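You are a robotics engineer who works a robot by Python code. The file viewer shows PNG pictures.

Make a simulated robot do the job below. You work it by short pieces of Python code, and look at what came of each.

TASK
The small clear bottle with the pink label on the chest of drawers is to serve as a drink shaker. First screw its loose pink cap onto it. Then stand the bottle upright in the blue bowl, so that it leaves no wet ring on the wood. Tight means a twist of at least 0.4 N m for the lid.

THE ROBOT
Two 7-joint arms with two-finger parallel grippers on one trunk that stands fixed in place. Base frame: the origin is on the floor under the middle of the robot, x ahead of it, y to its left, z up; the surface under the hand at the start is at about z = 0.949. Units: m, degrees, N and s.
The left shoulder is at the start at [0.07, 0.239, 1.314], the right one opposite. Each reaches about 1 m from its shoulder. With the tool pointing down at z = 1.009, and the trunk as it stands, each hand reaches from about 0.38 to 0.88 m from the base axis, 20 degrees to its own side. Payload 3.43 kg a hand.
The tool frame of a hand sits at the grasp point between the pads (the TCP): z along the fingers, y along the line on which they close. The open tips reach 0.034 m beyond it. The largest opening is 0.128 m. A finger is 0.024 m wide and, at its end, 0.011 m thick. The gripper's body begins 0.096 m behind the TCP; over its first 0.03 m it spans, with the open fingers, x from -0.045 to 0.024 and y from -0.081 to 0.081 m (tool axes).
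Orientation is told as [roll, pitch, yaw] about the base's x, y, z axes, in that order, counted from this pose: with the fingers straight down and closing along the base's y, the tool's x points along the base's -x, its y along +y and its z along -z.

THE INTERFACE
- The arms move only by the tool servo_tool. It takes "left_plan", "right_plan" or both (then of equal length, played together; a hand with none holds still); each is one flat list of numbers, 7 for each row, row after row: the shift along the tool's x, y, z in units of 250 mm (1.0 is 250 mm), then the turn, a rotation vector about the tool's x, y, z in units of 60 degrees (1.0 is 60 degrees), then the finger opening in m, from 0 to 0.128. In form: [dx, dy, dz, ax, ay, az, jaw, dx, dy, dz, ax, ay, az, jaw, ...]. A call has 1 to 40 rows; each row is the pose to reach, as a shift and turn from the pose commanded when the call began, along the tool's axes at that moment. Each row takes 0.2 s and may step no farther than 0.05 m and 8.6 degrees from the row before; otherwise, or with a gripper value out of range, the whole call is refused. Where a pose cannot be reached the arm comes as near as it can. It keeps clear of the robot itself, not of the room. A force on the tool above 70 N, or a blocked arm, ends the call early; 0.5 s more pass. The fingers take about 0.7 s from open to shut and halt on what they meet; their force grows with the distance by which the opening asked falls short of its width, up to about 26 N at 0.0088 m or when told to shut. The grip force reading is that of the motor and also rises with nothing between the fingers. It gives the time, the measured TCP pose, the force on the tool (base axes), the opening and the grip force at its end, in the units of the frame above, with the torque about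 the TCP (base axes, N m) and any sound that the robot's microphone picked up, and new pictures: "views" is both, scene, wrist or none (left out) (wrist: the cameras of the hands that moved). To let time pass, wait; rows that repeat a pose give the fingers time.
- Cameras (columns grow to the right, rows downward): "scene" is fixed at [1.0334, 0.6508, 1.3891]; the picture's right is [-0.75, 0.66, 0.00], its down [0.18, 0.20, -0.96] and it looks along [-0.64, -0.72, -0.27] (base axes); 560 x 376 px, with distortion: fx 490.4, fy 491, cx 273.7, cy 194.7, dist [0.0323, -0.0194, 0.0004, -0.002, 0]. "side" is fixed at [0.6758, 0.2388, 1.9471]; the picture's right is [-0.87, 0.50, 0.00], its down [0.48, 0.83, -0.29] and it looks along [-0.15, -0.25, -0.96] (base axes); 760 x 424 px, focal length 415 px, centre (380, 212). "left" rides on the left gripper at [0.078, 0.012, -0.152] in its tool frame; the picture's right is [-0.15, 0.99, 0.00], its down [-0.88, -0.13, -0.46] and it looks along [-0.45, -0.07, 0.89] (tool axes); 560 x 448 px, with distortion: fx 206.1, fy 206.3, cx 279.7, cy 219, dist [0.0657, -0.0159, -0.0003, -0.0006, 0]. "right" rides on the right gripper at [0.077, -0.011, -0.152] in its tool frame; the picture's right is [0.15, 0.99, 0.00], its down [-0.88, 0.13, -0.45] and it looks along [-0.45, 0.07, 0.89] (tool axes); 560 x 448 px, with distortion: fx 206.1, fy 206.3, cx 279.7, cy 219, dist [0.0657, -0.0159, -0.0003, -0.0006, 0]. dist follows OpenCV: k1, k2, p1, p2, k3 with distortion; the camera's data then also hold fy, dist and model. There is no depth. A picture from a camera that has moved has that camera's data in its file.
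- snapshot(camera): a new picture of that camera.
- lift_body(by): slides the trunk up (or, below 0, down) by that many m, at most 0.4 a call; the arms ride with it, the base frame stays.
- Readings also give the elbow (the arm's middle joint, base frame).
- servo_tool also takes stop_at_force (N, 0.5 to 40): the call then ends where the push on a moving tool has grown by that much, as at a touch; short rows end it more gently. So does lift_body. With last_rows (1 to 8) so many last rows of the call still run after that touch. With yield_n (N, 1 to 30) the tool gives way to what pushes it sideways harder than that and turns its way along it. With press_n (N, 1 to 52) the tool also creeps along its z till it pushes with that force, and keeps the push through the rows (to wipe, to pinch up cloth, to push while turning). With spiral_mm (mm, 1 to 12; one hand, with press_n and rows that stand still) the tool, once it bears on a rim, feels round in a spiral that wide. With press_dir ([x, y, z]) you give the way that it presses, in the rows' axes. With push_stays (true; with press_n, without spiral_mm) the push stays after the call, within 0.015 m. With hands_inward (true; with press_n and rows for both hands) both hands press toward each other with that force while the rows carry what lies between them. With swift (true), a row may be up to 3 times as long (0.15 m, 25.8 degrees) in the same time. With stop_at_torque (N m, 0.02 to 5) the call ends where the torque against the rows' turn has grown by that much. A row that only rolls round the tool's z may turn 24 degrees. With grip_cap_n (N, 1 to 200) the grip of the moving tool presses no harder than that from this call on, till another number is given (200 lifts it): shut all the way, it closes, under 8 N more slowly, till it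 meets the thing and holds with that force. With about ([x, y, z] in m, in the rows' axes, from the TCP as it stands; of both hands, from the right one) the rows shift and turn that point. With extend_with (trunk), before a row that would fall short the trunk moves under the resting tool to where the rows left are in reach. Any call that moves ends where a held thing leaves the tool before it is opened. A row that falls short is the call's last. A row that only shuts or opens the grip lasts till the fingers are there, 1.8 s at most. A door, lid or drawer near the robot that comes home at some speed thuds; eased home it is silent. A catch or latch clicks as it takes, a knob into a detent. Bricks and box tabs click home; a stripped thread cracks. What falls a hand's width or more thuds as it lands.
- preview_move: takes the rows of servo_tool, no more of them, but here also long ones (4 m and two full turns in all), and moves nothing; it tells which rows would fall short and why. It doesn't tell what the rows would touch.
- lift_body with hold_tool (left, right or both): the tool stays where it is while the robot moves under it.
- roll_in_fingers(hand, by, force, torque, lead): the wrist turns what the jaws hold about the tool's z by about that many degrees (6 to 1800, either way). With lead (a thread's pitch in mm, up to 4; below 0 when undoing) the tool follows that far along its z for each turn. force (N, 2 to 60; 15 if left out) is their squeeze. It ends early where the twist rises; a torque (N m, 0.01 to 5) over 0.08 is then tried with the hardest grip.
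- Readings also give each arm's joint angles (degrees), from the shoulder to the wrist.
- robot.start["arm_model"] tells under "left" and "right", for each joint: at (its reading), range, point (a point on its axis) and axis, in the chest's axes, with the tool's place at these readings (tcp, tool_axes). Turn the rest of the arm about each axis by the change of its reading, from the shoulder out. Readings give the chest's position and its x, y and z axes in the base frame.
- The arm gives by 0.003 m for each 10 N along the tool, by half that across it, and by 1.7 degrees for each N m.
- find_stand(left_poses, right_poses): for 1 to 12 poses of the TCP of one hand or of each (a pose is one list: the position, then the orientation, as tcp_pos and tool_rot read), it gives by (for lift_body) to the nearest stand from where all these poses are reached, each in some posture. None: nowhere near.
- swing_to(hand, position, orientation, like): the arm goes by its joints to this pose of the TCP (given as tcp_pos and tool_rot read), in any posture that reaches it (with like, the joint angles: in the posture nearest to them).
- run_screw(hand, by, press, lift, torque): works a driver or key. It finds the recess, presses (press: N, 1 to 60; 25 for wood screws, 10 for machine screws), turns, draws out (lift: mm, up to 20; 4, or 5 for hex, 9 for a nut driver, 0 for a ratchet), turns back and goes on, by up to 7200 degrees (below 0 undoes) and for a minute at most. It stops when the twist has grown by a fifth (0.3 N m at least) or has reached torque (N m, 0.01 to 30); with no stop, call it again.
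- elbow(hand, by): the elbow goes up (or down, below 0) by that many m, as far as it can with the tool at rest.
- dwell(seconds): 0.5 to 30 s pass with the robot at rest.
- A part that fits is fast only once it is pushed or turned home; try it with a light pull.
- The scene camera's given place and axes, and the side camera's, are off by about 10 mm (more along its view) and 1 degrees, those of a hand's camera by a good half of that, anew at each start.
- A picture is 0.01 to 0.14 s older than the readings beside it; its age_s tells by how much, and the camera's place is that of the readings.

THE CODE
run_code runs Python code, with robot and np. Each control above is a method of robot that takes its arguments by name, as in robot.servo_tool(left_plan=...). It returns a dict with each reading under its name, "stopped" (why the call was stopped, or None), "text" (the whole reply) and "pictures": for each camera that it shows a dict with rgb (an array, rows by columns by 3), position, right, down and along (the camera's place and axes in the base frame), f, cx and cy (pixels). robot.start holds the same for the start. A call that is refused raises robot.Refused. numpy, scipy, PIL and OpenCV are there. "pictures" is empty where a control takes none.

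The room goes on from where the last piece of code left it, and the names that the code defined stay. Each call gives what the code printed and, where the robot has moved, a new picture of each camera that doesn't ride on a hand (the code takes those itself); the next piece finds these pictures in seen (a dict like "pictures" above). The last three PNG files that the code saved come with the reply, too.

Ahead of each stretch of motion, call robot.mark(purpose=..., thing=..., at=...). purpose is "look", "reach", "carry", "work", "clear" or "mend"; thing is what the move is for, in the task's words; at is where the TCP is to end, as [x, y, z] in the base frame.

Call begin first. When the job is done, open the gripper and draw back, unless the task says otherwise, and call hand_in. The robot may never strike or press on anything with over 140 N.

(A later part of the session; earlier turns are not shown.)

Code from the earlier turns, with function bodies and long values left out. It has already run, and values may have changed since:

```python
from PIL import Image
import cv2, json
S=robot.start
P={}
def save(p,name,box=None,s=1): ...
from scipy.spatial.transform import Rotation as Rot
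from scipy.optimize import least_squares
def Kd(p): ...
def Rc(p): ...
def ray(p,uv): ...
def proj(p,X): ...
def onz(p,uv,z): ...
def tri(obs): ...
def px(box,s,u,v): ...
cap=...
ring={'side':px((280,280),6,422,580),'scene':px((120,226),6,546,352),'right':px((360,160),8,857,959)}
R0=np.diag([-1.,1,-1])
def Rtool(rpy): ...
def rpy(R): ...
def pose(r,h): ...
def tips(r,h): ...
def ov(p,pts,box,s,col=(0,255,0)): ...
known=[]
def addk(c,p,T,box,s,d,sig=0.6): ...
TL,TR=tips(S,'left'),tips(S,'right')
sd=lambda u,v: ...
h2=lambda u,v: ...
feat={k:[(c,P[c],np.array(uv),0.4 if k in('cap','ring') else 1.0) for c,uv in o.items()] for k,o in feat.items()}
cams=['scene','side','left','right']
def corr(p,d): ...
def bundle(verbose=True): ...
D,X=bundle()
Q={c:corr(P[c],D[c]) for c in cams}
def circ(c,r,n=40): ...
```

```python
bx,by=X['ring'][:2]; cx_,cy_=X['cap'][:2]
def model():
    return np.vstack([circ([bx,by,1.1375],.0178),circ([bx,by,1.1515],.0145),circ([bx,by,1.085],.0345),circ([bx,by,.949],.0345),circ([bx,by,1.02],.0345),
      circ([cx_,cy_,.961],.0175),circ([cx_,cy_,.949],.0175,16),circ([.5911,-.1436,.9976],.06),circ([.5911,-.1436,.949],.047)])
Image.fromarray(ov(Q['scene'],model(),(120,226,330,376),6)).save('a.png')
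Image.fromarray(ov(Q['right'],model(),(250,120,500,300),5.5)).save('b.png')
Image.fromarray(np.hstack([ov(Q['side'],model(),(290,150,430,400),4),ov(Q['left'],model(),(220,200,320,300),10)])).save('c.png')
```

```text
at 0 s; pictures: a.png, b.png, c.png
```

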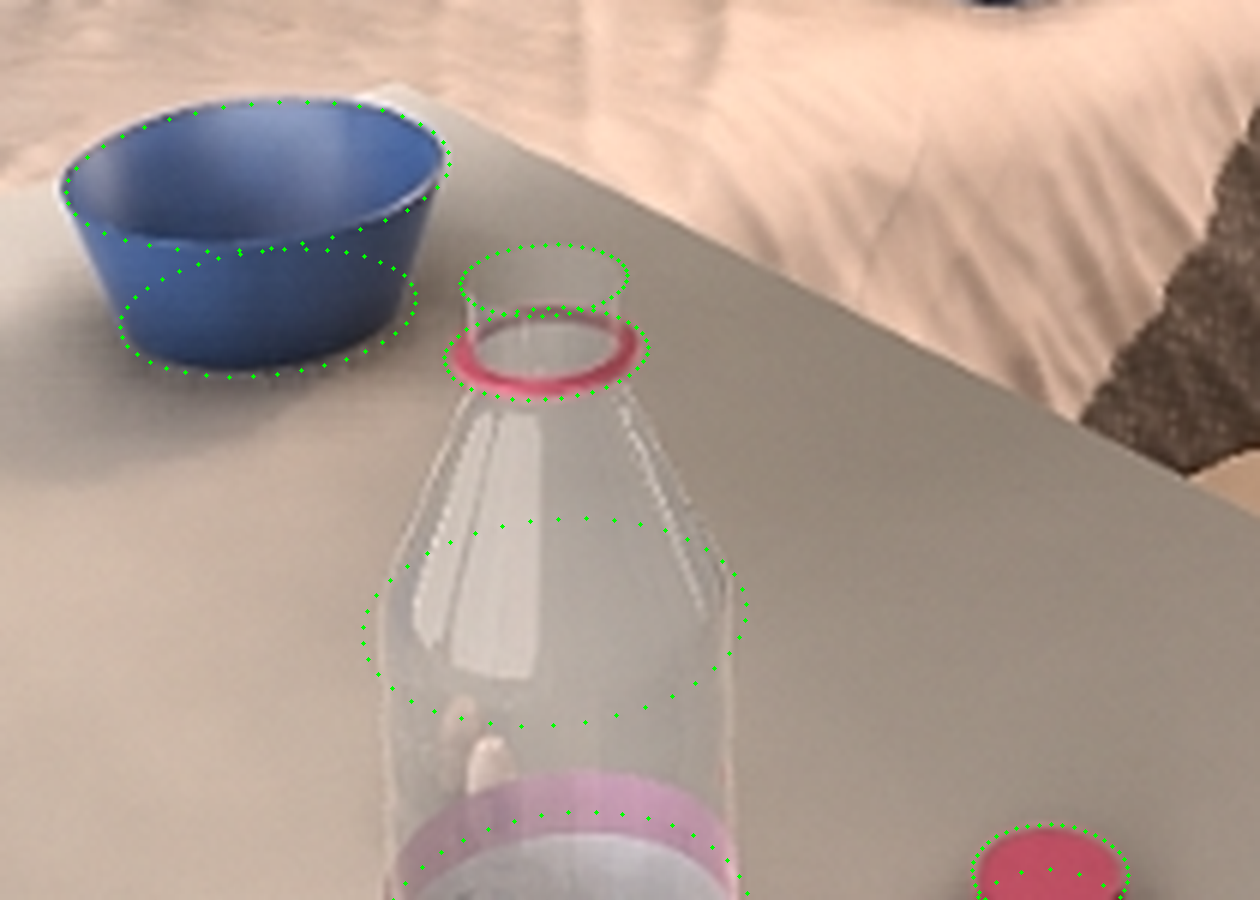

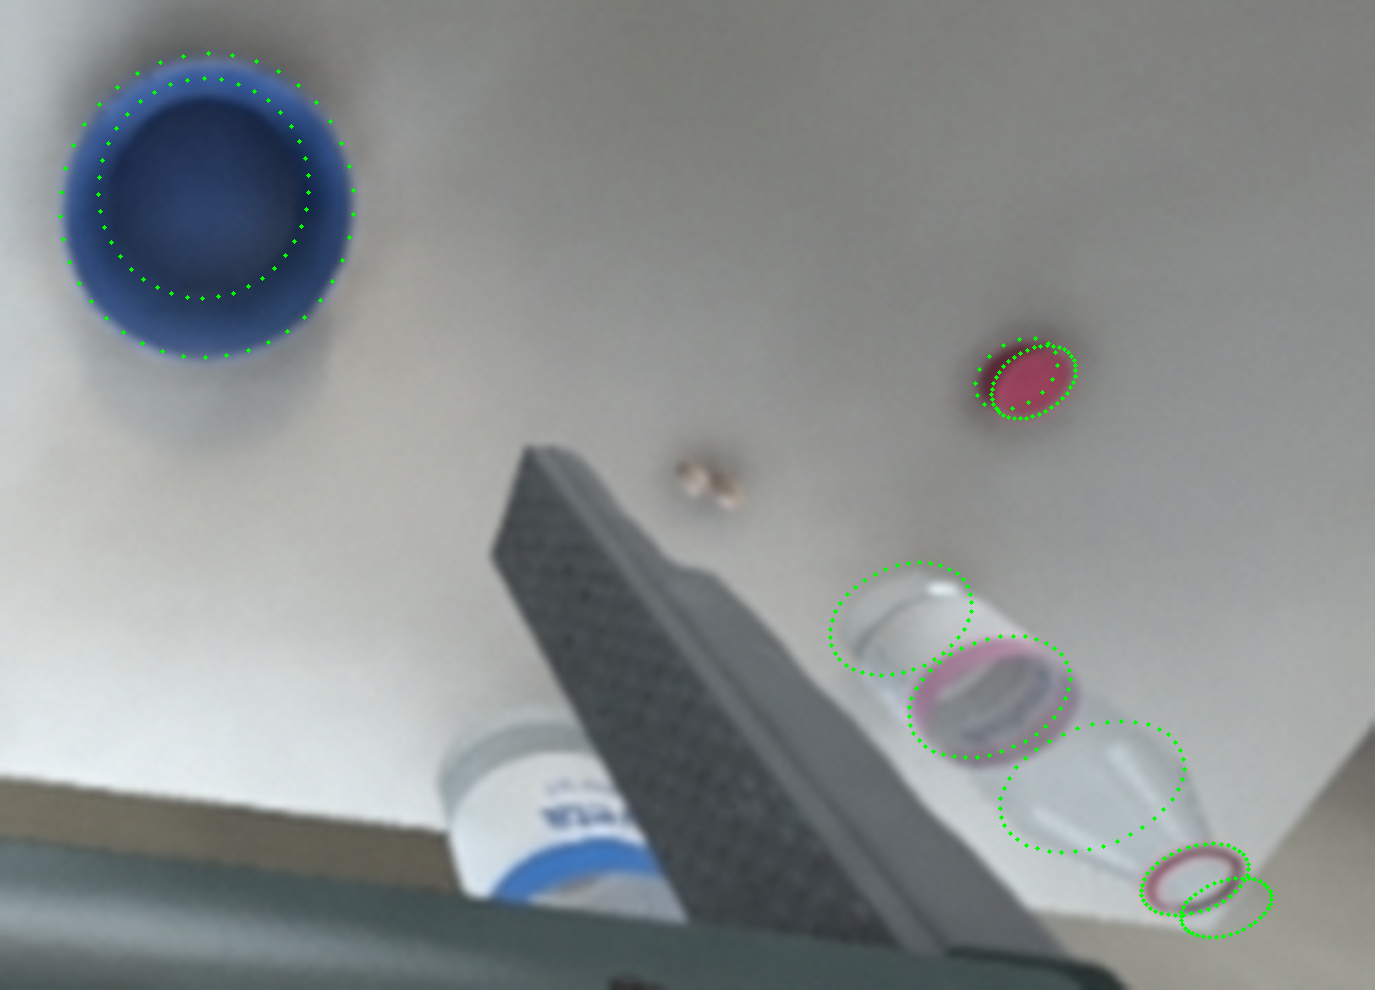

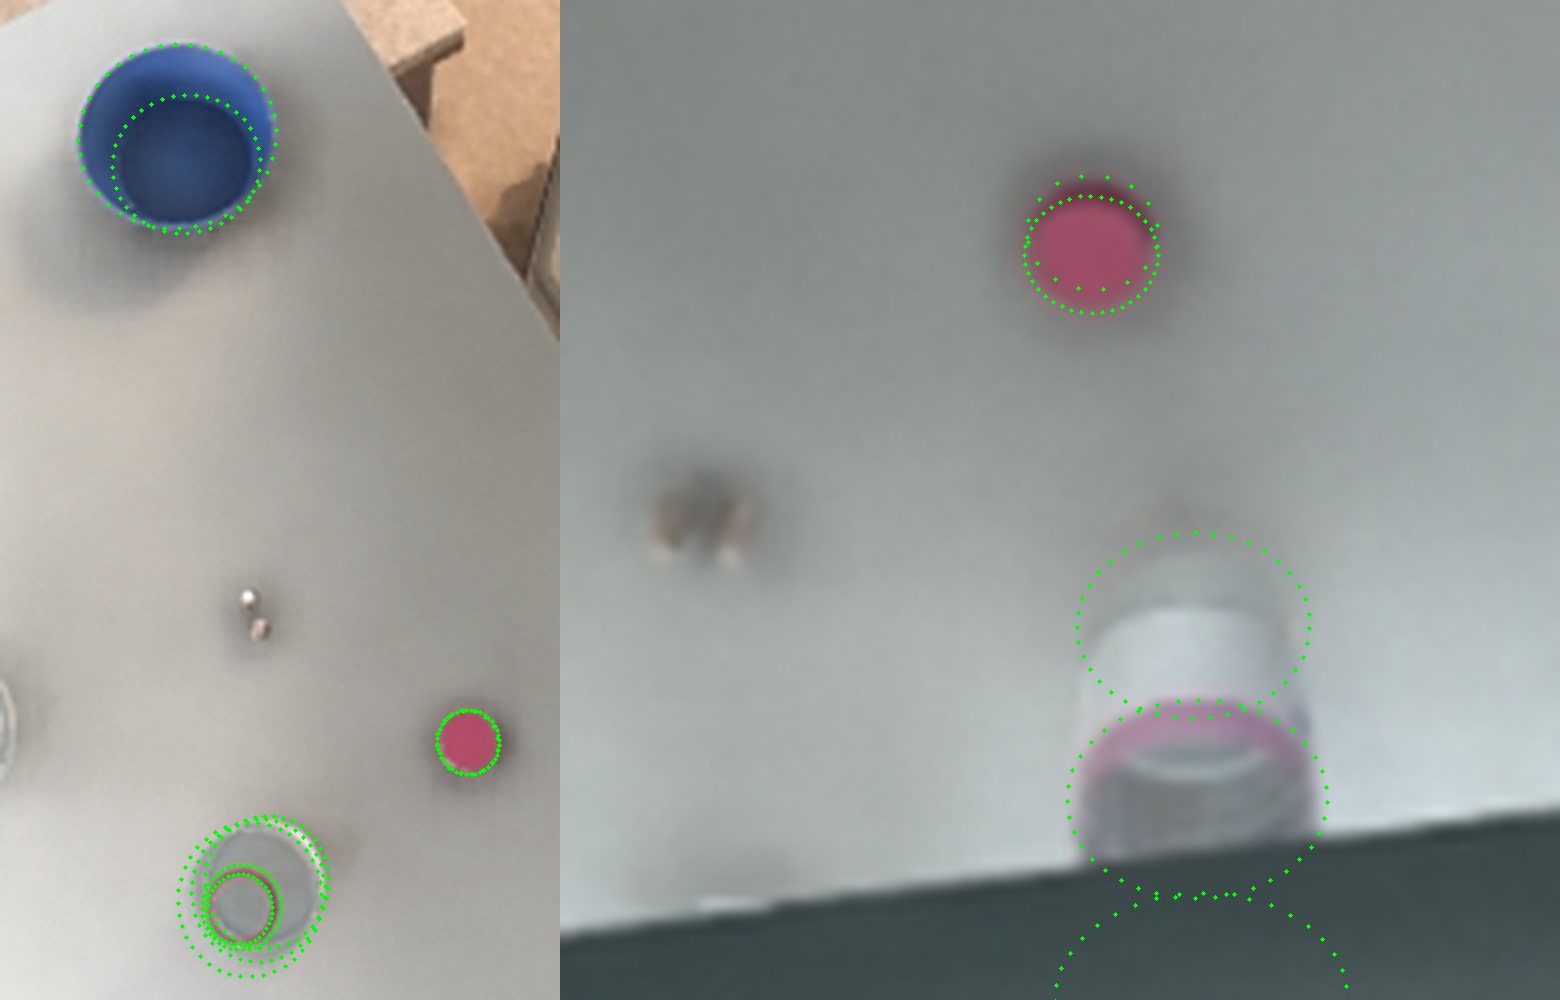

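```python
from scipy.spatial.transform import Slerp
AM=S['arm_model']
def fk(h,q,r=S):
    m=AM[h];R=np.eye(3);t=np.zeros(3);pts=[]
    for i in range(7):
        p=np.array(m['point'][i]);a=np.array(m['axis'][i]);a=a/np.linalg.norm(a)
        pts.append(R@p+t)
        Ri=Rot.from_rotvec(a*np.radians(q[i]-m['at'][i])).as_matrix()
        t=t+R@(p-Ri@p);R=R@Ri
    C=np.array(r['chest axes']).T;c=np.array(r['chest position'])
    return C@(R@np.array(m['tcp'])+t)+c,C@R@np.array(m['tool_axes']).T,np.array(pts)@C.T+c
def ik(h,t,R,q0,r=S):
    lo,hi=np.array(AM[h]['range']).T
    def f(q):
        a,B,_=fk(h,q,r);return np.r_[(a-t)*1000,Rot.from_matrix(B@R.T).as_rotvec()*300,(q-q0)*.01]
    o=least_squares(f,np.clip(q0,lo+1e-3,hi-1e-3),bounds=(lo,hi));return o.x,np.linalg.norm(o.fun[:6])
def side(a,p,up):
    R=Rtool([0,-(90-p),a])
    return R@Rot.from_euler('z',180,degrees=True).as_matrix() if up else R
def rows(t0,R0_,poses):
    out=[]
    for t,R,j in poses:
        out+=list(R0_.T@(t-t0)/.25)+list(np.degrees(Rot.from_matrix(R0_.T@R).as_rotvec())/60)+[float(j)]
    return [float(x) for x in out]
def lin(t0,Ra,j0,t1,Rb,j1,n):
    sl=Slerp([0,1],Rot.from_matrix([Ra,Rb]))
    return [(t0+(t1-t0)*s,sl(s).as_matrix(),j0+(j1-j0)*s) for s in np.arange(1,n+1)/n]
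tR,RR=pose(S,'right');tL,RL=pose(S,'left')
print('box',onz(Q['side'],px((480,230),7,355,440),1.40),onz(Q['side'],px((480,230),7,455,578),1.40))
print('ear',tri([(Q['side'],px((280,280),6,433,116)),(Q['scene'],px((120,226),6,462,697))]),tri([(Q['side'],px((280,280),6,450,163)),(Q['scene'],px((120,226),6,492,738))]))
for up in (0,1):
  for a in (45,60):
    for p in (10,25):
        Rg=side(a,p,up);tg=np.array([bx,by,1.055]);pre=tg-Rg[:,2]*.2
        ps=lin(tR,RR,.128,pre,Rg,.128,20)+lin(pre,Rg,.128,tg,Rg,.128,6)
        q=np.array(S['right_joint angles']);em=0
        for t,R,j in ps: q,e=ik('right',t,R,q);em=max(em,e)
        print(up,a,p,np.round(q),round(em,1),fk('right',q)[2][[3,5]].round(3).tolist())
        print('   ',robot.preview_move(right_plan=rows(tR,RR,ps))['text'])
```

```text
box [0.481  0.2775 1.4   ] [0.4801 0.3064 1.4   ]
ear (array([0.6878, 0.1172, 0.9726]), [array([-0.1, -0. ]), array([ 0.2, -0. ])]) (array([0.6911, 0.1355, 0.9718]), [array([-0.3, -0. ]), array([ 0.6, -0. ])])
0 45 10 [  42.   -9.  -45.   73. -164.   29. -172.] 3.7 [[0.366, -0.149, 1.017], [0.591, 0.091, 1.096]]
    every row is in reach
0 45 25 [  72.    0.  -88.   73. -157.   35. -124.] 0.0 [[0.478, -0.208, 1.184], [0.603, 0.105, 1.155]]
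    every row is in reach
0 60 10 [  66.    3.  -84.   67. -151.    6. -142.] 0.0 [[0.463, -0.231, 1.141], [0.638, 0.055, 1.096]]
    every row is in reach
0 60 25 [  72.    2.  -85.   67. -121.   23. -167.] 0.0 [[0.478, -0.221, 1.183], [0.648, 0.071, 1.155]]
    every row is in reach
1 45 10 [  40.  -11.  -41.   74. -162.   30.    1.] 0.0 [[0.354, -0.134, 1.01], [0.59, 0.092, 1.096]]
    every row is in reach
1 45 25 [  61.   -2.  -69.   73. -156.   41.   34.] 0.0 [[0.447, -0.193, 1.115], [0.603, 0.105, 1.155]]
    every row is in reach
1 60 10 [  57.    1.  -68.   67. -120.   14.   -9.] 0.0 [[0.437, -0.217, 1.092], [0.638, 0.055, 1.096]]
    every row is in reach
1 60 25 [  66.    1.  -74.   67. -122.   29.    5.] 0.0 [[0.465, -0.214, 1.148], [0.648, 0.071, 1.155]]
    every row is in reach
at 0 s; pictures: scene, side
```

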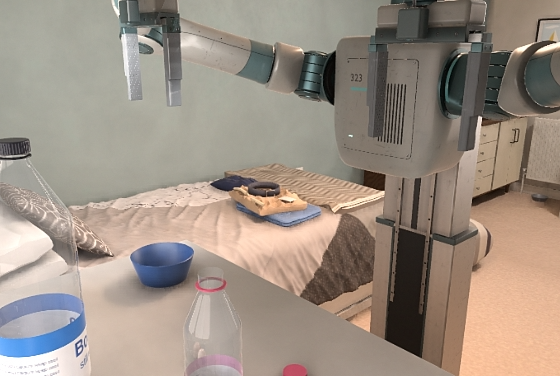

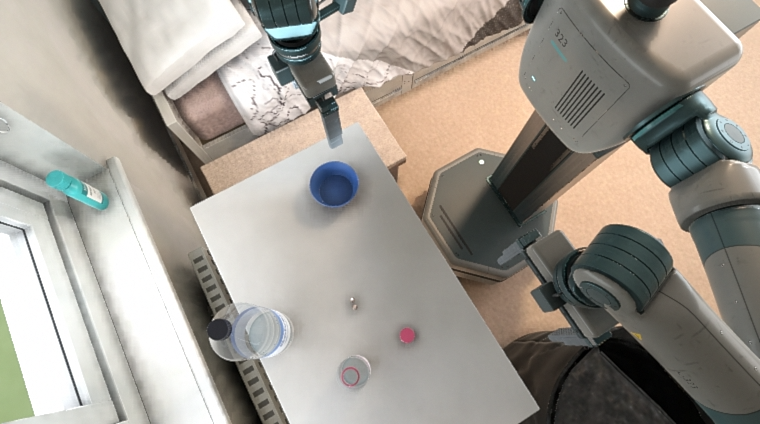

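```python
def ease(n,a=.25):
    u=(np.arange(n)+.5)/n;v=np.minimum(1,np.minimum(u,1-u)/a);s=np.cumsum(v);return s/s[-1]
def bez(pts,s):
    p=[np.array(x,float) for x in pts]
    while len(p)>1: p=[a+(b-a)*s for a,b in zip(p,p[1:])]
    return p[0]
def path(pts,Ra,Rb,j0,j1,n,a=.25):
    sl=Slerp([0,1],Rot.from_matrix([Ra,Rb]))
    uu=np.linspace(0,1,200);pp=np.array([bez(pts,u) for u in uu]);L=np.r_[0,np.cumsum(np.linalg.norm(np.diff(pp,axis=0),axis=1))]+uu*1e-9
    return [(bez(pts,np.interp(s*L[-1],L,uu)),sl(min(s,1)).as_matrix(),j0+(j1-j0)*s) for s in ease(n,a)]
cmd={'left':pose(S,'left'),'right':pose(S,'right')}
def steps(h,ps):
    pr=[cmd[h]+(0,)]+ps
    return max(np.linalg.norm(a[0]-b[0]) for a,b in zip(pr,pr[1:])),max(np.degrees(Rot.from_matrix(a[1].T@b[1]).magnitude()) for a,b in zip(pr,pr[1:]))
def go(left=None,right=None,**kw):
    global last
    a={}
    for h,ps in(('left',left),('right',right)):
        if ps: a[h+'_plan']=rows(*cmd[h],ps)
    r=robot.servo_tool(**a,**kw);last=r
    for h,ps in(('left',left),('right',right)):
        if ps: cmd[h]=pose(r,h) if (r['stopped'] or 'press_n' in kw) else ps[-1][:2]
    print(r['text']);return r
Rg=side(60,22,1);tg=np.array([bx,by,1.045]);pre=tg-Rg[:,2]*.30
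RLc=Rtool([0,0,50])
pl=path([tL,[cx_,cy_,1.2],[cx_,cy_,1.012]],RL,RLc,.128,.055,20)
pr=path([tR,pre],RR,Rg,.128,.128,20,.2)
print(steps('left',pl),steps('right',pr))
print(robot.preview_move(left_plan=rows(*cmd['left'],pl),right_plan=rows(*cmd['right'],pr))['text'])
q=np.array(S['left_joint angles'])
for t,R,j in pl: q,e=ik('left',t,R,q)
print(q,e,fk('left',q)[2])
robot.mark(purpose='reach',thing='pink cap',at=[float(cx_),float(cy_),0.985])
r1=go(pl,pr,views='wrist')
P1=dict(r1['pictures'])
save(P1['left'],'a.png',s=2);save(P1['right'],'b.png',s=2)
```

```text
(np.float64(0.023896688573802262), np.float64(3.333339571445255)) (np.float64(0.015119720332660645), np.float64(8.193804366335199))
every row is in reach
[ 85.5914  42.922  -93.6756  98.4614  85.7946 -83.8717 105.8695] 1.2097838458008967e-05 [[0.0699 0.163  1.3142]
 [0.0699 0.2391 1.3143]
 [0.1638 0.3266 1.307 ]
 [0.4046 0.507  1.2863]
 [0.4915 0.4368 1.2724]
 [0.6192 0.2485 1.248 ]
 [0.6193 0.2484 1.193 ]]
time: 5.3
left_tcp_pos: [0.6179, 0.2478, 1.0131]
left_tool_rot: [0.0, -0.1, 49.9]
left_force: [0.4, -0.4, -0.2]
left_wrist_torque: [0.01, -0.04, 0.01]
left_gripper_width: 0.0547
left_finger_force: 0.1
left_joint angles: [87.2, 43.3, -95.5, 100.0, 86.4, -82.9, 106.9]
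left_elbow: [0.4046, 0.5115, 1.2969]
right_tcp_pos: [0.6153, 0.0141, 1.1581]
right_tool_rot: [-0.1, 68.0, -120.2]
right_force: [-1.1, -0.8, -0.3]
right_wrist_torque: [-0.03, 0.01, 0.0]
right_gripper_width: 0.1279
right_finger_force: 0.1
right_joint angles: [71.6, 41.1, -77.7, 121.2, -132.9, 33.7, 33.3]
right_elbow: [0.3988, -0.4973, 1.2119]
left joints allow a turn about the tool's z of: [270.0, -60.0]
right joints allow a turn about the tool's z of: [200.0, -250.0]
trunk travel left (down, up): [-0.794, 0.146]
chest position: [0.0056, 0.0007, 1.3151]
chest axes: [[1.0, 0.0, -0.0043], [0.0, 1.0, -0.0002], [0.0043, 0.0002, 1.0]]
at 5 s; pictures: scene, side, a.png, b.png
```

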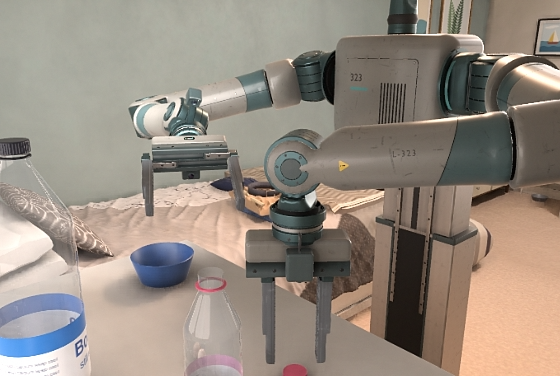

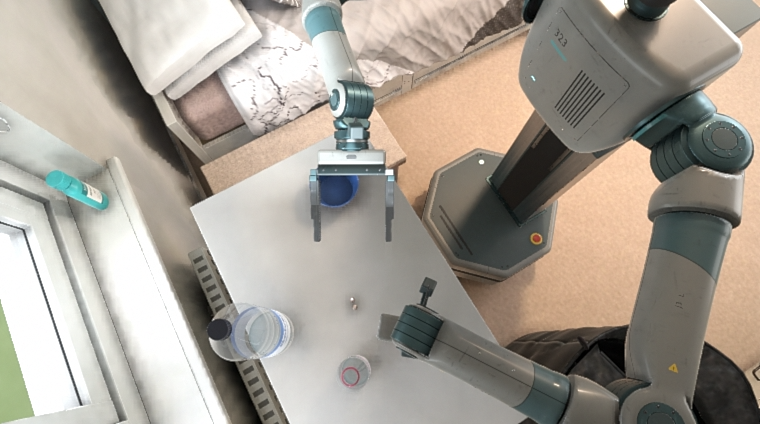

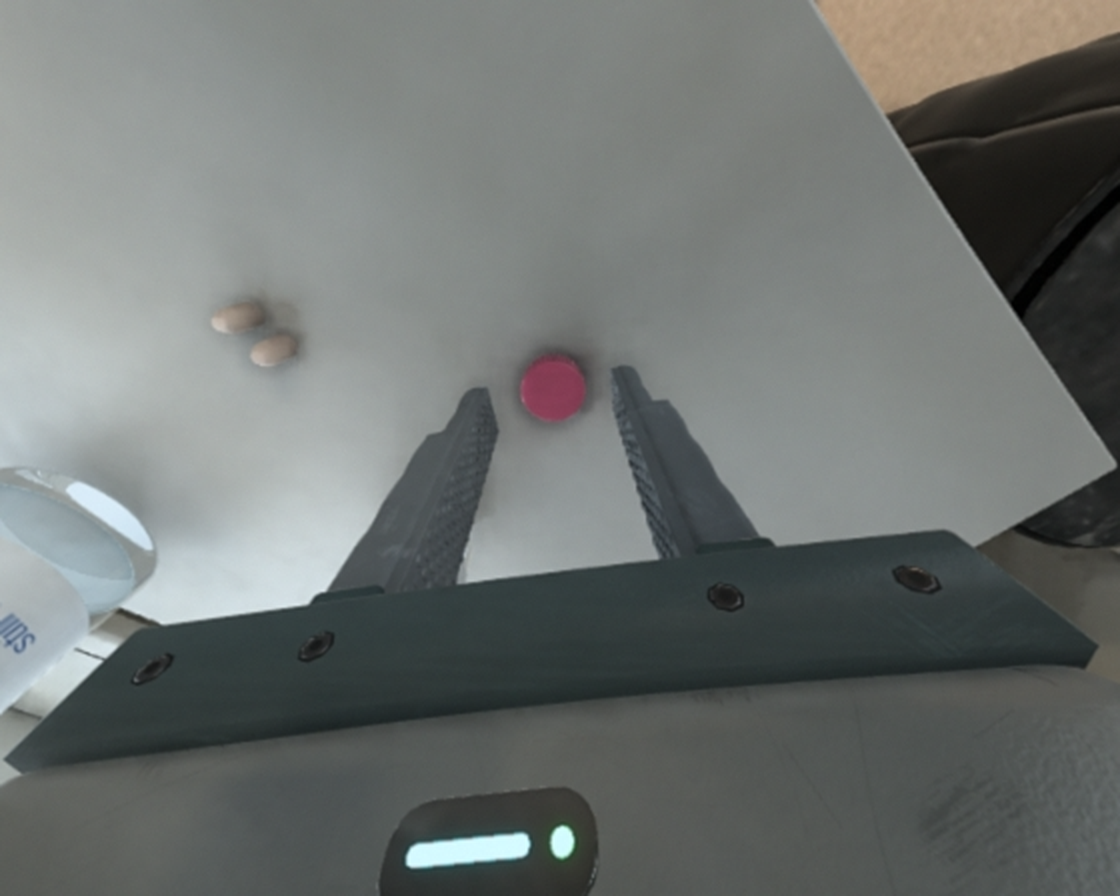

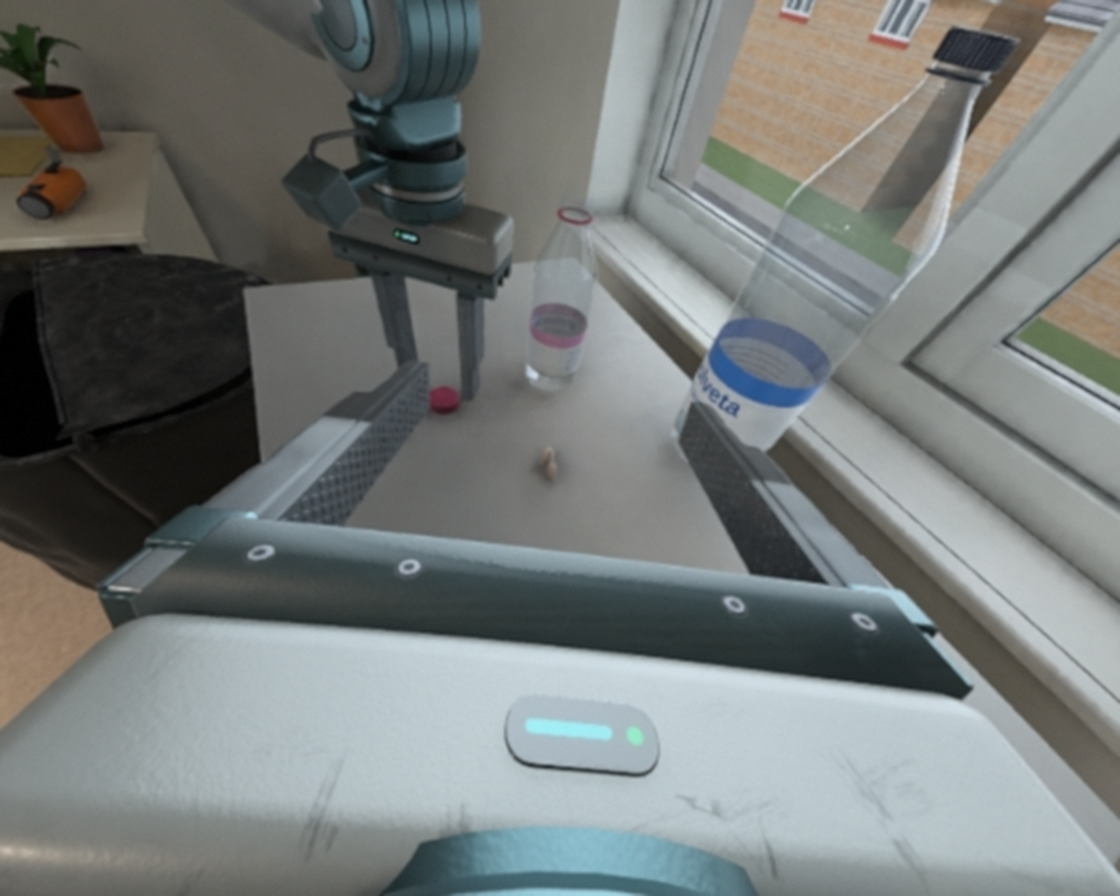

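```python
P1.update(seen)
Q1={c:corr(P1[c],D[c]) for c in cams}
def model():
    return np.vstack([circ([bx,by,1.1375],.0165,20),circ([bx,by,.949],.0315,20),
      circ([cx_,cy_,.961],.0165,20),circ([cx_,cy_,.949],.0165,12)])
M=np.vstack([model(),tips(r1,'left'),tips(r1,'right')])
Image.fromarray(ov(Q1['left'],M,(220,160,340,230),10)).save('a.png')
Image.fromarray(ov(Q1['scene'],M,(240,316,360,376),10)).save('b.png')
Image.fromarray(ov(Q1['right'],M,(190,90,320,220),9)).save('c.png')
```

```text
Traceback (most recent call last):
  File "code9", line 8, in <module>
    Image.fromarray(ov(Q1['left'],M,(220,160,340,230),10)).save('a.png')
                    ~~^^^^^^^^^^^^^^^^^^^^^^^^^^^^^^^^^^^
  File "code4", line 13, in ov
    cv2.circle(im,(int(round((u+.5-box[0])*s)),int(round((v+.5-box[1])*s))),2,col,-1)
    ~~~~~~~~~~^^^^^^^^^^^^^^^^^^^^^^^^^^^^^^^^^^^^^^^^^^^^^^^^^^^^^^^^^^^^^^^^^^^^^^^
cv2.error: OpenCV(4.12.0) :-1: error: (-5:Bad argument) in function 'circle'
> Overload resolution failed:
>  - Can't parse 'center'. Sequence item with index 0 has a wrong type
>  - Can't parse 'center'. Sequence item with index 0 has a wrong type
at 5 s; pictures: none, as the robot has not moved
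```

```python
def ov(p,pts,box,s,col=(0,255,0)):
    im=np.array(Image.fromarray(p['rgb']).crop(box).resize((int((box[2]-box[0])*s),int((box[3]-box[1])*s)),Image.LANCZOS))
    if pts is not None and len(pts):
      for u,v in proj(p,pts):
        if abs(u)<2000 and abs(v)<2000: cv2.circle(im,(int(round((u+.5-box[0])*s)),int(round((v+.5-box[1])*s))),2,col,-1)
    return im
Image.fromarray(ov(Q1['left'],M,(220,160,340,230),10)).save('a.png')
Image.fromarray(ov(Q1['scene'],M,(240,316,360,376),10)).save('b.png')
Image.fromarray(ov(Q1['right'],M,(190,90,320,220),9)).save('c.png')
```

```text
at 5 s; pictures: a.png, b.png, c.png
```

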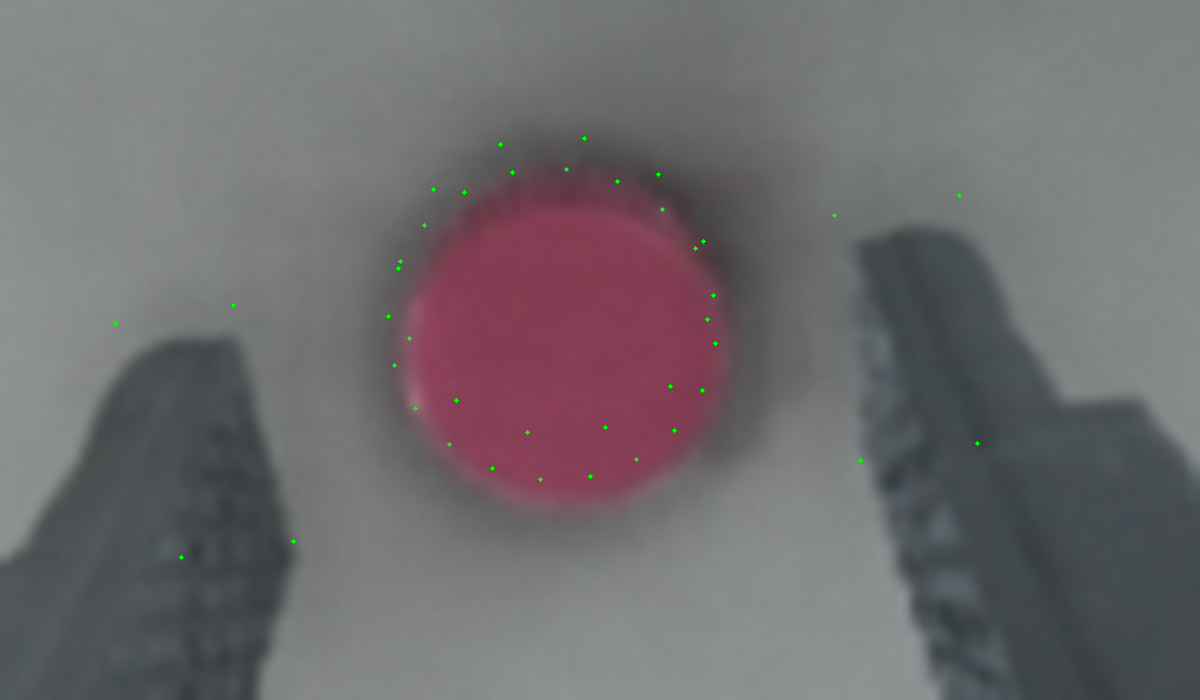

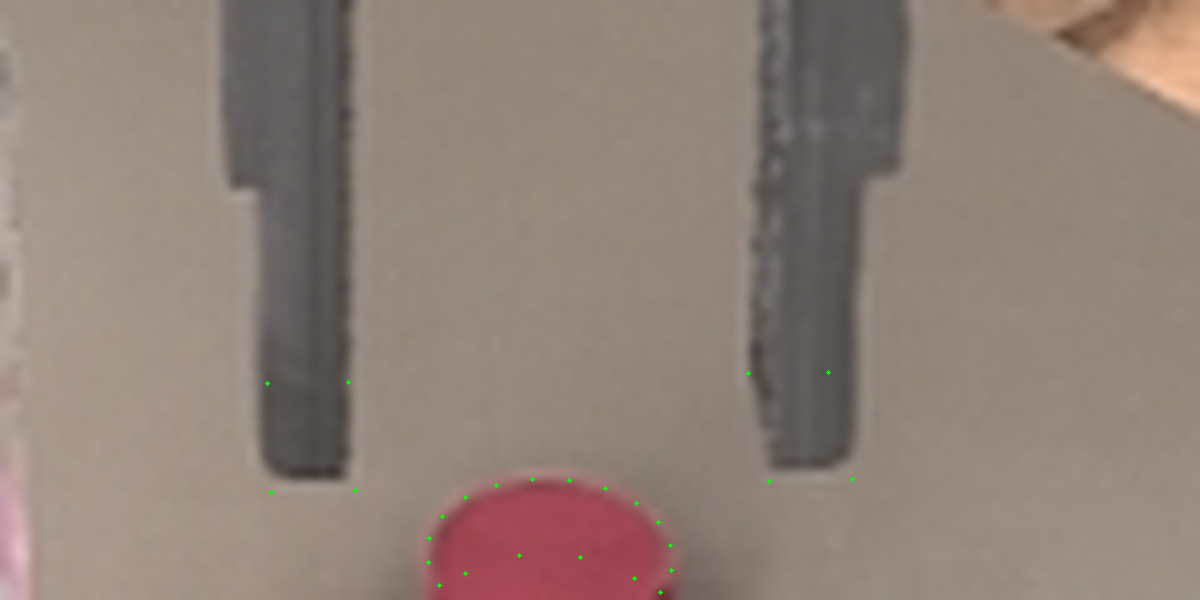

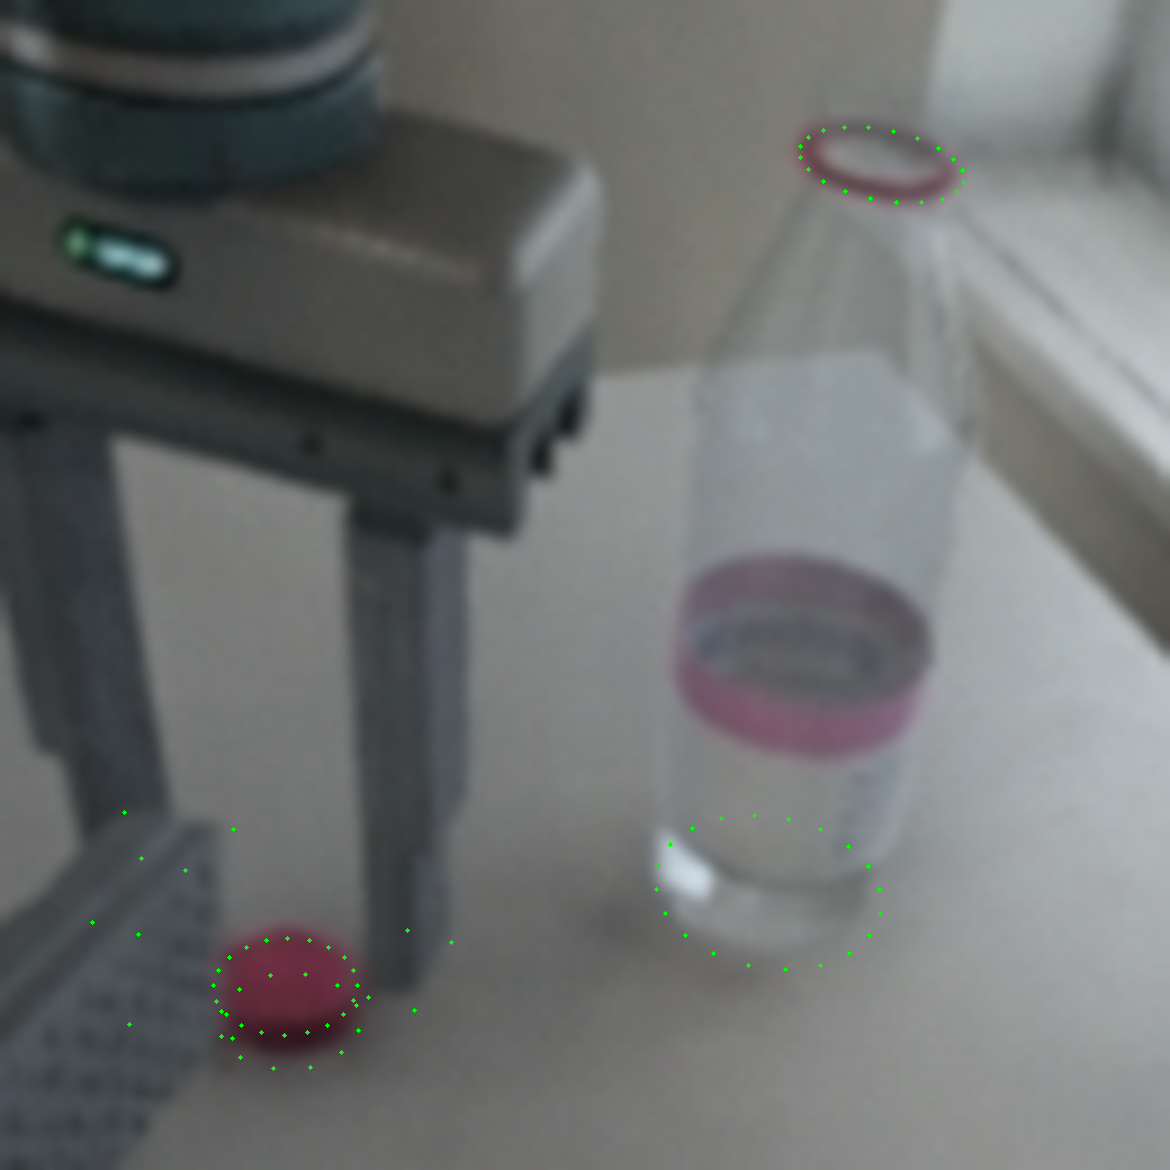

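```python
for r,p in((S,P),(r1,P1)):
  for h in('left','right'):
    t,R=pose(r,h);print(h,R.T@(p[h]['position']-t),R.T@p[h]['along'],R.T@p[h]['right'],p[h]['age_s'])
for c,p,Xk,uv,s in known: print(c,np.round(proj(corr(p,D[c]),Xk)[0]-uv,1),end='; ')
r1b=robot.snapshot(camera='left');print(r1b['text'])
p=r1b['pictures']['left']
Image.fromarray(ov(corr(p,D['left']),M,(220,160,340,230),10)).save('a.png')
Image.fromarray(ov(Q1['scene'],M,(130,140,260,230),9)).save('b.png')
Image.fromarray(ov(Q1['side'],M,(290,160,410,260),9)).save('c.png')
```

```text
left [ 0.0781  0.0124 -0.1519] [-0.4509 -0.0677  0.89  ] [-0.1456  0.9893  0.0015] 0.039
right [ 0.0766 -0.011  -0.1525] [-0.4508  0.0662  0.8901] [ 0.1449  0.9895 -0.0002] 0.035
left [ 0.0761  0.0124 -0.1524] [-0.4512 -0.0662  0.89  ] [-0.1479  0.9889 -0.0014] 0.021
right [ 0.0763 -0.0118 -0.1513] [-0.45    0.0659  0.8906] [0.1474 0.9891 0.0013] 0.016
left [0.7 0.2]; left [-0.1 -1.2]; left [-0.3  1.4]; left [-0.1 -0.3]; right [-0.2  0.4]; right [ 0.3 -0.2]; right [-0.1  0.2]; right [ 0.1 -0.5]; scene [0.2 0.3]; scene [ 0.9 -0.3]; scene [-0.5  0.2]; scene [-0.8 -0.1]; scene [-0.5  0.5]; scene [ 1.  -0.2]; scene [-0.1 -0.1]; scene [0.5 0.1]; scene [-0.3  0.1]; scene [-0.7 -0.2]; scene [-0.8 -0.1]; scene [ 0.7 -0.1]; side [0.1 0.3]; side [-0.1 -0.1]; side [-0.3 -0.2]; side [0.9 0.7]; side [-0.5  0.4]; side [ 0.4 -0.5]; taken
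at 5 s; pictures: a.png, b.png, c.png
```

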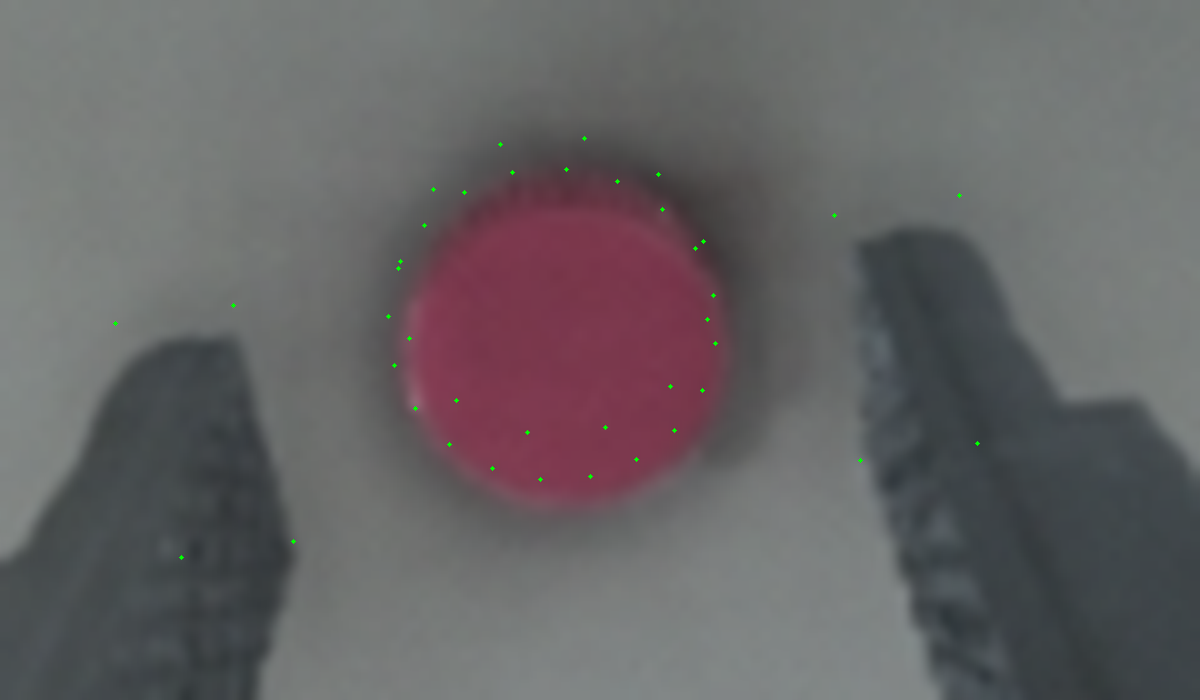

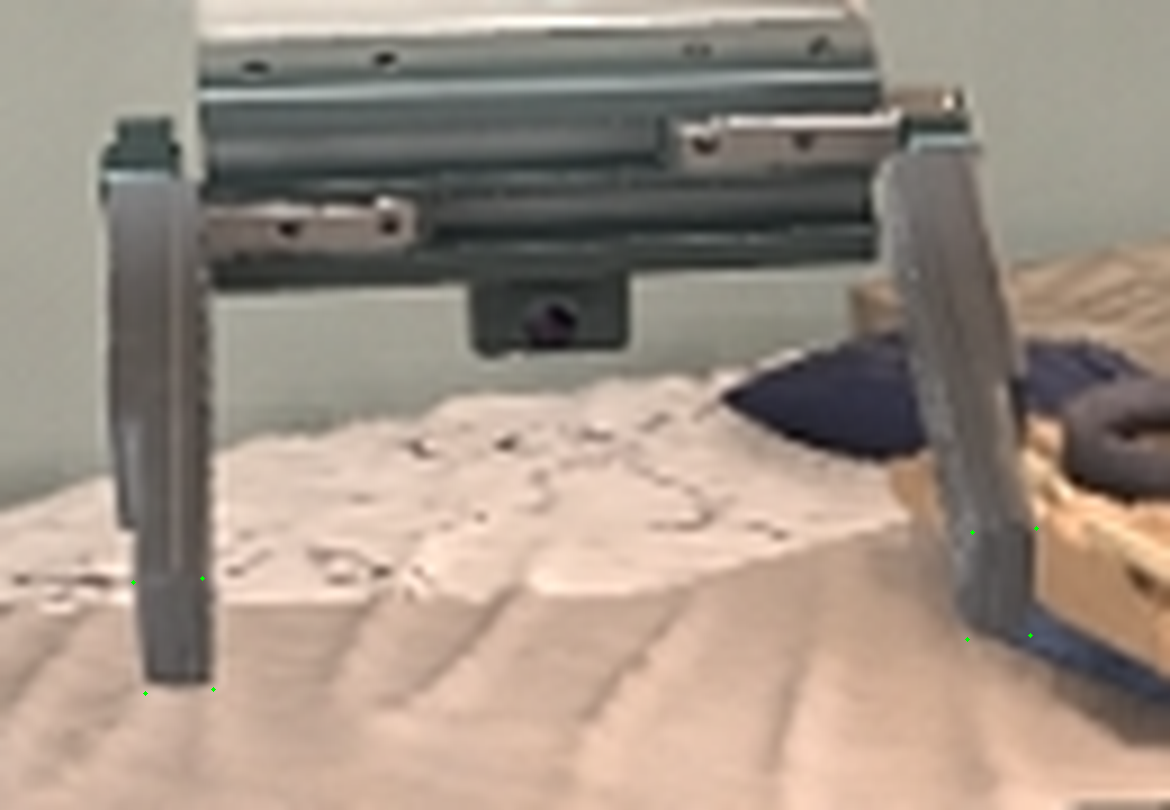

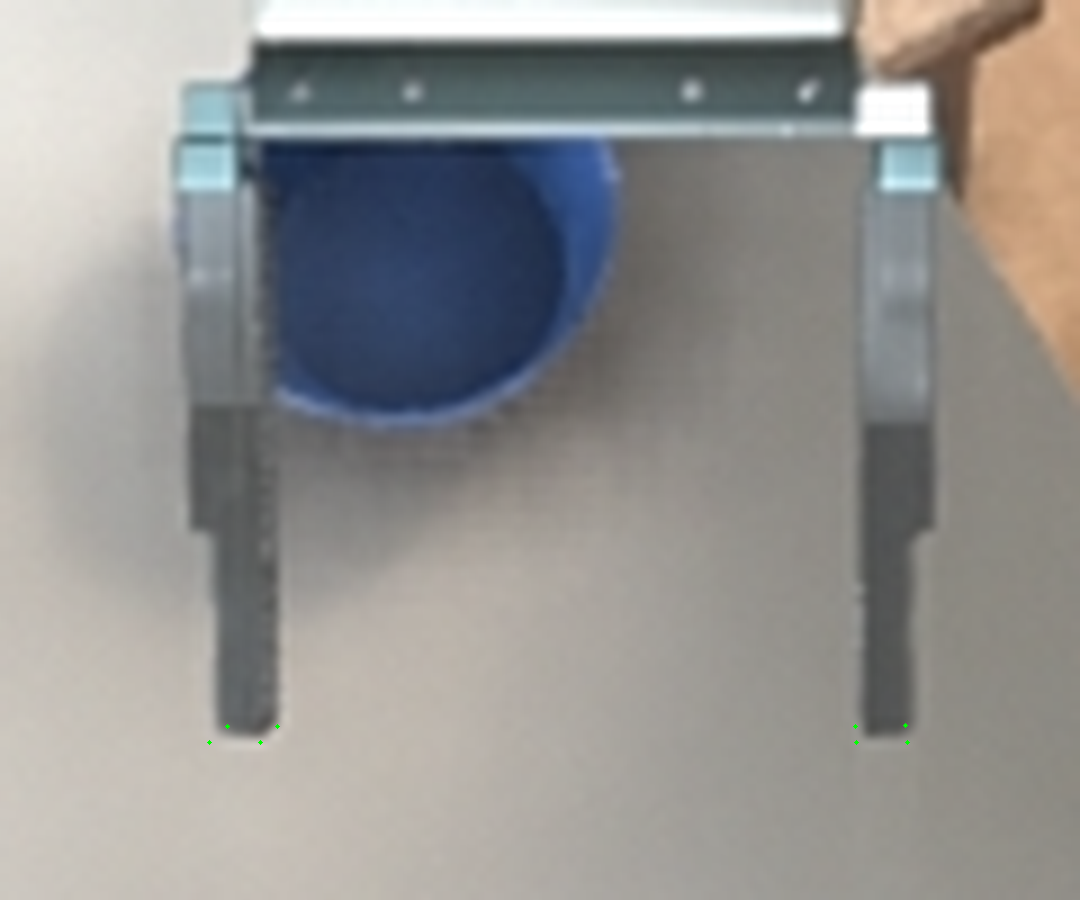

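```python
shots={0:(S,P),1:(r1,P1)}
CT={}
for h,pos in(('left',[.0775,.012,-.152]),('right',[.0767,-.0113,-.152])):
    Rm=Rot.from_matrix([pose(r,h)[1].T@Rc(p[h]) for r,p in shots.values()]).mean().as_matrix();CT[h]=(np.array(pos),Rm)
def pose0(k,h):
    r,p=shots[k];t,R=pose(r,h)
    if h in p:
        R2=Rc(p[h])@CT[h][1].T;R=Rot.from_matrix([R,R2]).mean().as_matrix()
        t=(t+p[h]['position']-R@CT[h][0])/2
    return t,R
K2=[] # shot, cam, hand, idx, uv, sig
def ak(k,c,h,box,s,d,sig=.7):
    for i,(u,v) in d.items(): K2.append((k,c,h,i,np.array(px(box,s,u,v)),sig))
ak(0,'left','left',(180,160),6,{0:(193,366),1:(150,237),4:(999,248),5:(998,107)})
ak(0,'right','right',(180,160),6,{0:(212,268),1:(209,133),4:(955,370),5:(995,247)})
ak(0,'scene','left',(350,110),8,{0:(188,217),1:(262,207),2:(144,210),4:(863,322),6:(927,328),7:(990,313)},1)
ak(0,'scene','right',(80,70),8,{0:(410,244),1:(499,236),2:(390,239),4:(698,290),6:(726,293),7:(812,285)},1)
ak(0,'side','left',(480,230),7,{0:(143,249),2:(118,212),4:(475,742),6:(497,780)},1)
ak(0,'side','right',(280,60),7,{6:(362,623),7:(441,585)},1)
ak(1,'left','left',(220,160),10,{0:(296,550),1:(238,336),5:(855,243)})
def near(k,c,h,box,s,lst,sig=.8):
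    r,p=shots[k];pp=proj(corr(p[c],D[c]),tips(r,h))
    for pred,obs in lst:
        i=int(np.argmin(np.linalg.norm(pp-px(box,s,*pred),axis=1)));ak(k,c,h,box,s,{i:obs},sig)
near(1,'scene','left',(240,316),10,[((355,490),(348,478)),((271,491),(264,480)),((769,481),(769,470)),((852,479),(852,468))])
near(1,'scene','right',(130,140),9,[((145,693),(146,685)),((213,689),(212,683)),((967,639),(962,632)),((1036,528),(1034,526))])
near(1,'side','right',(290,160),9,[((277,726),(279,724)),((856,742),(862,738)),((908,742),(913,738)),((209,742),(216,738))])
near(1,'right','left',(190,90),9,[((414,1010),(416,995)),((368,997),(370,988))])
F2={k:[(0,c,uv,s) for c,p,uv,s in o] for k,o in feat.items()}
A=lambda *a:np.array(px(*a))
F2['cap']+=[(1,'left',A((220,160),10,566,358),.3),(1,'right',A((190,90),9,289,976),.4)]
F2['ring']+=[(1,'right',A((190,90),9,880,162),.3)]
F2['C']+=[(1,'left',A((0,0),2,1116,465),1),(1,'right',A((0,0),2,244,288),1)]
def bundle2():
    names=list(F2);hs=[(k,h) for k in shots for h in('left','right')];p0={kh:pose0(*kh) for kh in hs}
    n1=24;n2=n1+6*len(hs);n3=n2+3*len(names)
    x0=np.concatenate([np.zeros(n2)]+[tri([(shots[k][1][c],uv) for k,c,uv,s in F2[n]])[0] for n in names]+[[.012,.034,0]])
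    def unpack(x):
        Dd={c:x[6*i:6*i+6] for i,c in enumerate(cams)};T={}
        for i,kh in enumerate(hs):
            d=x[n1+6*i:n1+6*i+6];T[kh]=(p0[kh][0]+d[:3],Rot.from_rotvec(d[3:]).as_matrix()@p0[kh][1])
        C={}
        for k,(r,p) in shots.items():
            for c in p:
                q=dict(p[c])
                if c in CT:
                    t,R=T[k,c];q['position']=t+R@CT[c][0];q['right'],q['down'],q['along']=(R@CT[c][1]).T
                C[k,c]=corr(q,Dd[c])
        return Dd,T,C,{n:x[n2+3*j:n2+3*j+3] for j,n in enumerate(names)}
    def res(x):
        Dd,T,C,XX=unpack(x);r=[];hw,tl,dw=x[n3:]
        for c in cams: r+=list(Dd[c]/((1 if c in('scene','side') else .55)*np.array([.008,.008,.014,.014,.014,.014])))
        r+=list((x[n1:n2].reshape(-1,6)/np.array([.0006]*3+[.0015]*3)).ravel())
        r+=[(hw-.012)/.001,(tl-.034)/.0005,dw/.0005]
        for k,c,h,i,uv,s in K2:
            t,R=T[k,h];w=shots[k][0][h+'_gripper_width']/2+dw
            pt=t+R@np.array([(-1,1)[i%2]*hw,(-1,1)[i//4]*(w+.011*((i//2)%2)),tl])
            r+=list((proj(C[k,c],pt)[0]-uv)/s)
        for n in names:
            for k,c,uv,s in F2[n]: r+=list((proj(C[k,c],XX[n])[0]-uv)/s)
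            if n in('A','B','C'): r.append((XX[n][2]-.949)/.002)
        return np.array(r)
    o=least_squares(res,x0,loss='soft_l1',x_scale=.01,max_nfev=60)
    Dd,T,C,XX=unpack(o.x);cov=np.sqrt(np.diag(np.linalg.inv(o.jac.T@o.jac)))
    print(o.cost,o.x[n3:])
    for c in cams: print(c,Dd[c][:3],np.degrees(Dd[c][3:]))
    for kh in hs: print(kh,T[kh][0],rpy(T[kh][1]).round(2))
    for j,n in enumerate(names): print(n,XX[n],cov[n2+3*j:n2+3*j+3],[np.round(proj(C[k,c],XX[n])[0]-uv,1).tolist() for k,c,uv,s in F2[n]])
    return Dd,T,C,XX
D,T,C,X=bundle2()
t,R=T[1,'left'];print('cap in tool',R.T@(X['cap']-t))
```

```text
15.290136080333644 [0.0114 0.0338 0.0005]
scene [0.008  0.0122 0.0072] [-0.5544  0.6269  0.0292]
side [-0.0008 -0.0013  0.0077] [ 0.3977 -0.3096  0.1053]
left [0.0026 0.0017 0.0082] [-0.337   0.1515  0.4236]
right [ 0.0005 -0.0001 -0.0067] [-0.3299 -0.102  -0.2047]
(0, 'left') [0.4335 0.2923 1.2905] [-0.05  0.1   0.03]
(0, 'right') [ 0.5799 -0.1612  1.3191] [ 0.03 -0.02  0.05]
(1, 'left') [0.6181 0.2483 1.0135] [ 0.05 -0.11 49.88]
(1, 'right') [0.615  0.0143 1.158 ] [  -0.02   68.01 -120.06]
cap [0.62   0.2501 0.961 ] [0.0006 0.0006 0.0009] [[-0.0, 0.0], [-0.1, 0.1], [0.3, 0.0], [0.2, -0.0], [-0.1, -0.0], [-0.1, 0.0]]
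ring [0.7555 0.2572 1.1374] [0.0008 0.0009 0.0009] [[0.0, 0.1], [0.1, -0.0], [-0.3, -0.0], [-0.0, -0.1]]
A [ 0.451 -0.286  0.948] [0.0016 0.0021 0.0019] [[0.2, 0.6], [0.3, 0.0], [0.1, 0.2], [-1.3, 0.6]]
B [ 0.9335 -0.2872  0.9487] [0.0028 0.0026 0.002 ] [[0.1, -0.2], [0.1, 0.3]]
C [0.449  0.5254 0.9474] [0.0015 0.0022 0.0019] [[-0.4, -0.4], [0.7, 1.1], [0.4, 0.0], [-0.0, 0.5]]
led [-0.0789 -0.2015  0.2666] [0.0171 0.015  0.0412] [[-0.2, 0.3], [-0.2, -0.2]]
ns [ 0.2235 -0.3497  0.3682] [0.0047 0.0062 0.0159] [[0.6, -0.5], [-0.1, 0.4], [0.2, 0.0]]
bigcap [0.8833 0.093  1.2851] [0.0012 0.002  0.0017] [[0.1, -0.0], [-0.1, -0.0]]
cap in tool [-0.0024 -0.0003  0.0525]
at 5 s; pictures: none, as the robot has not moved
```

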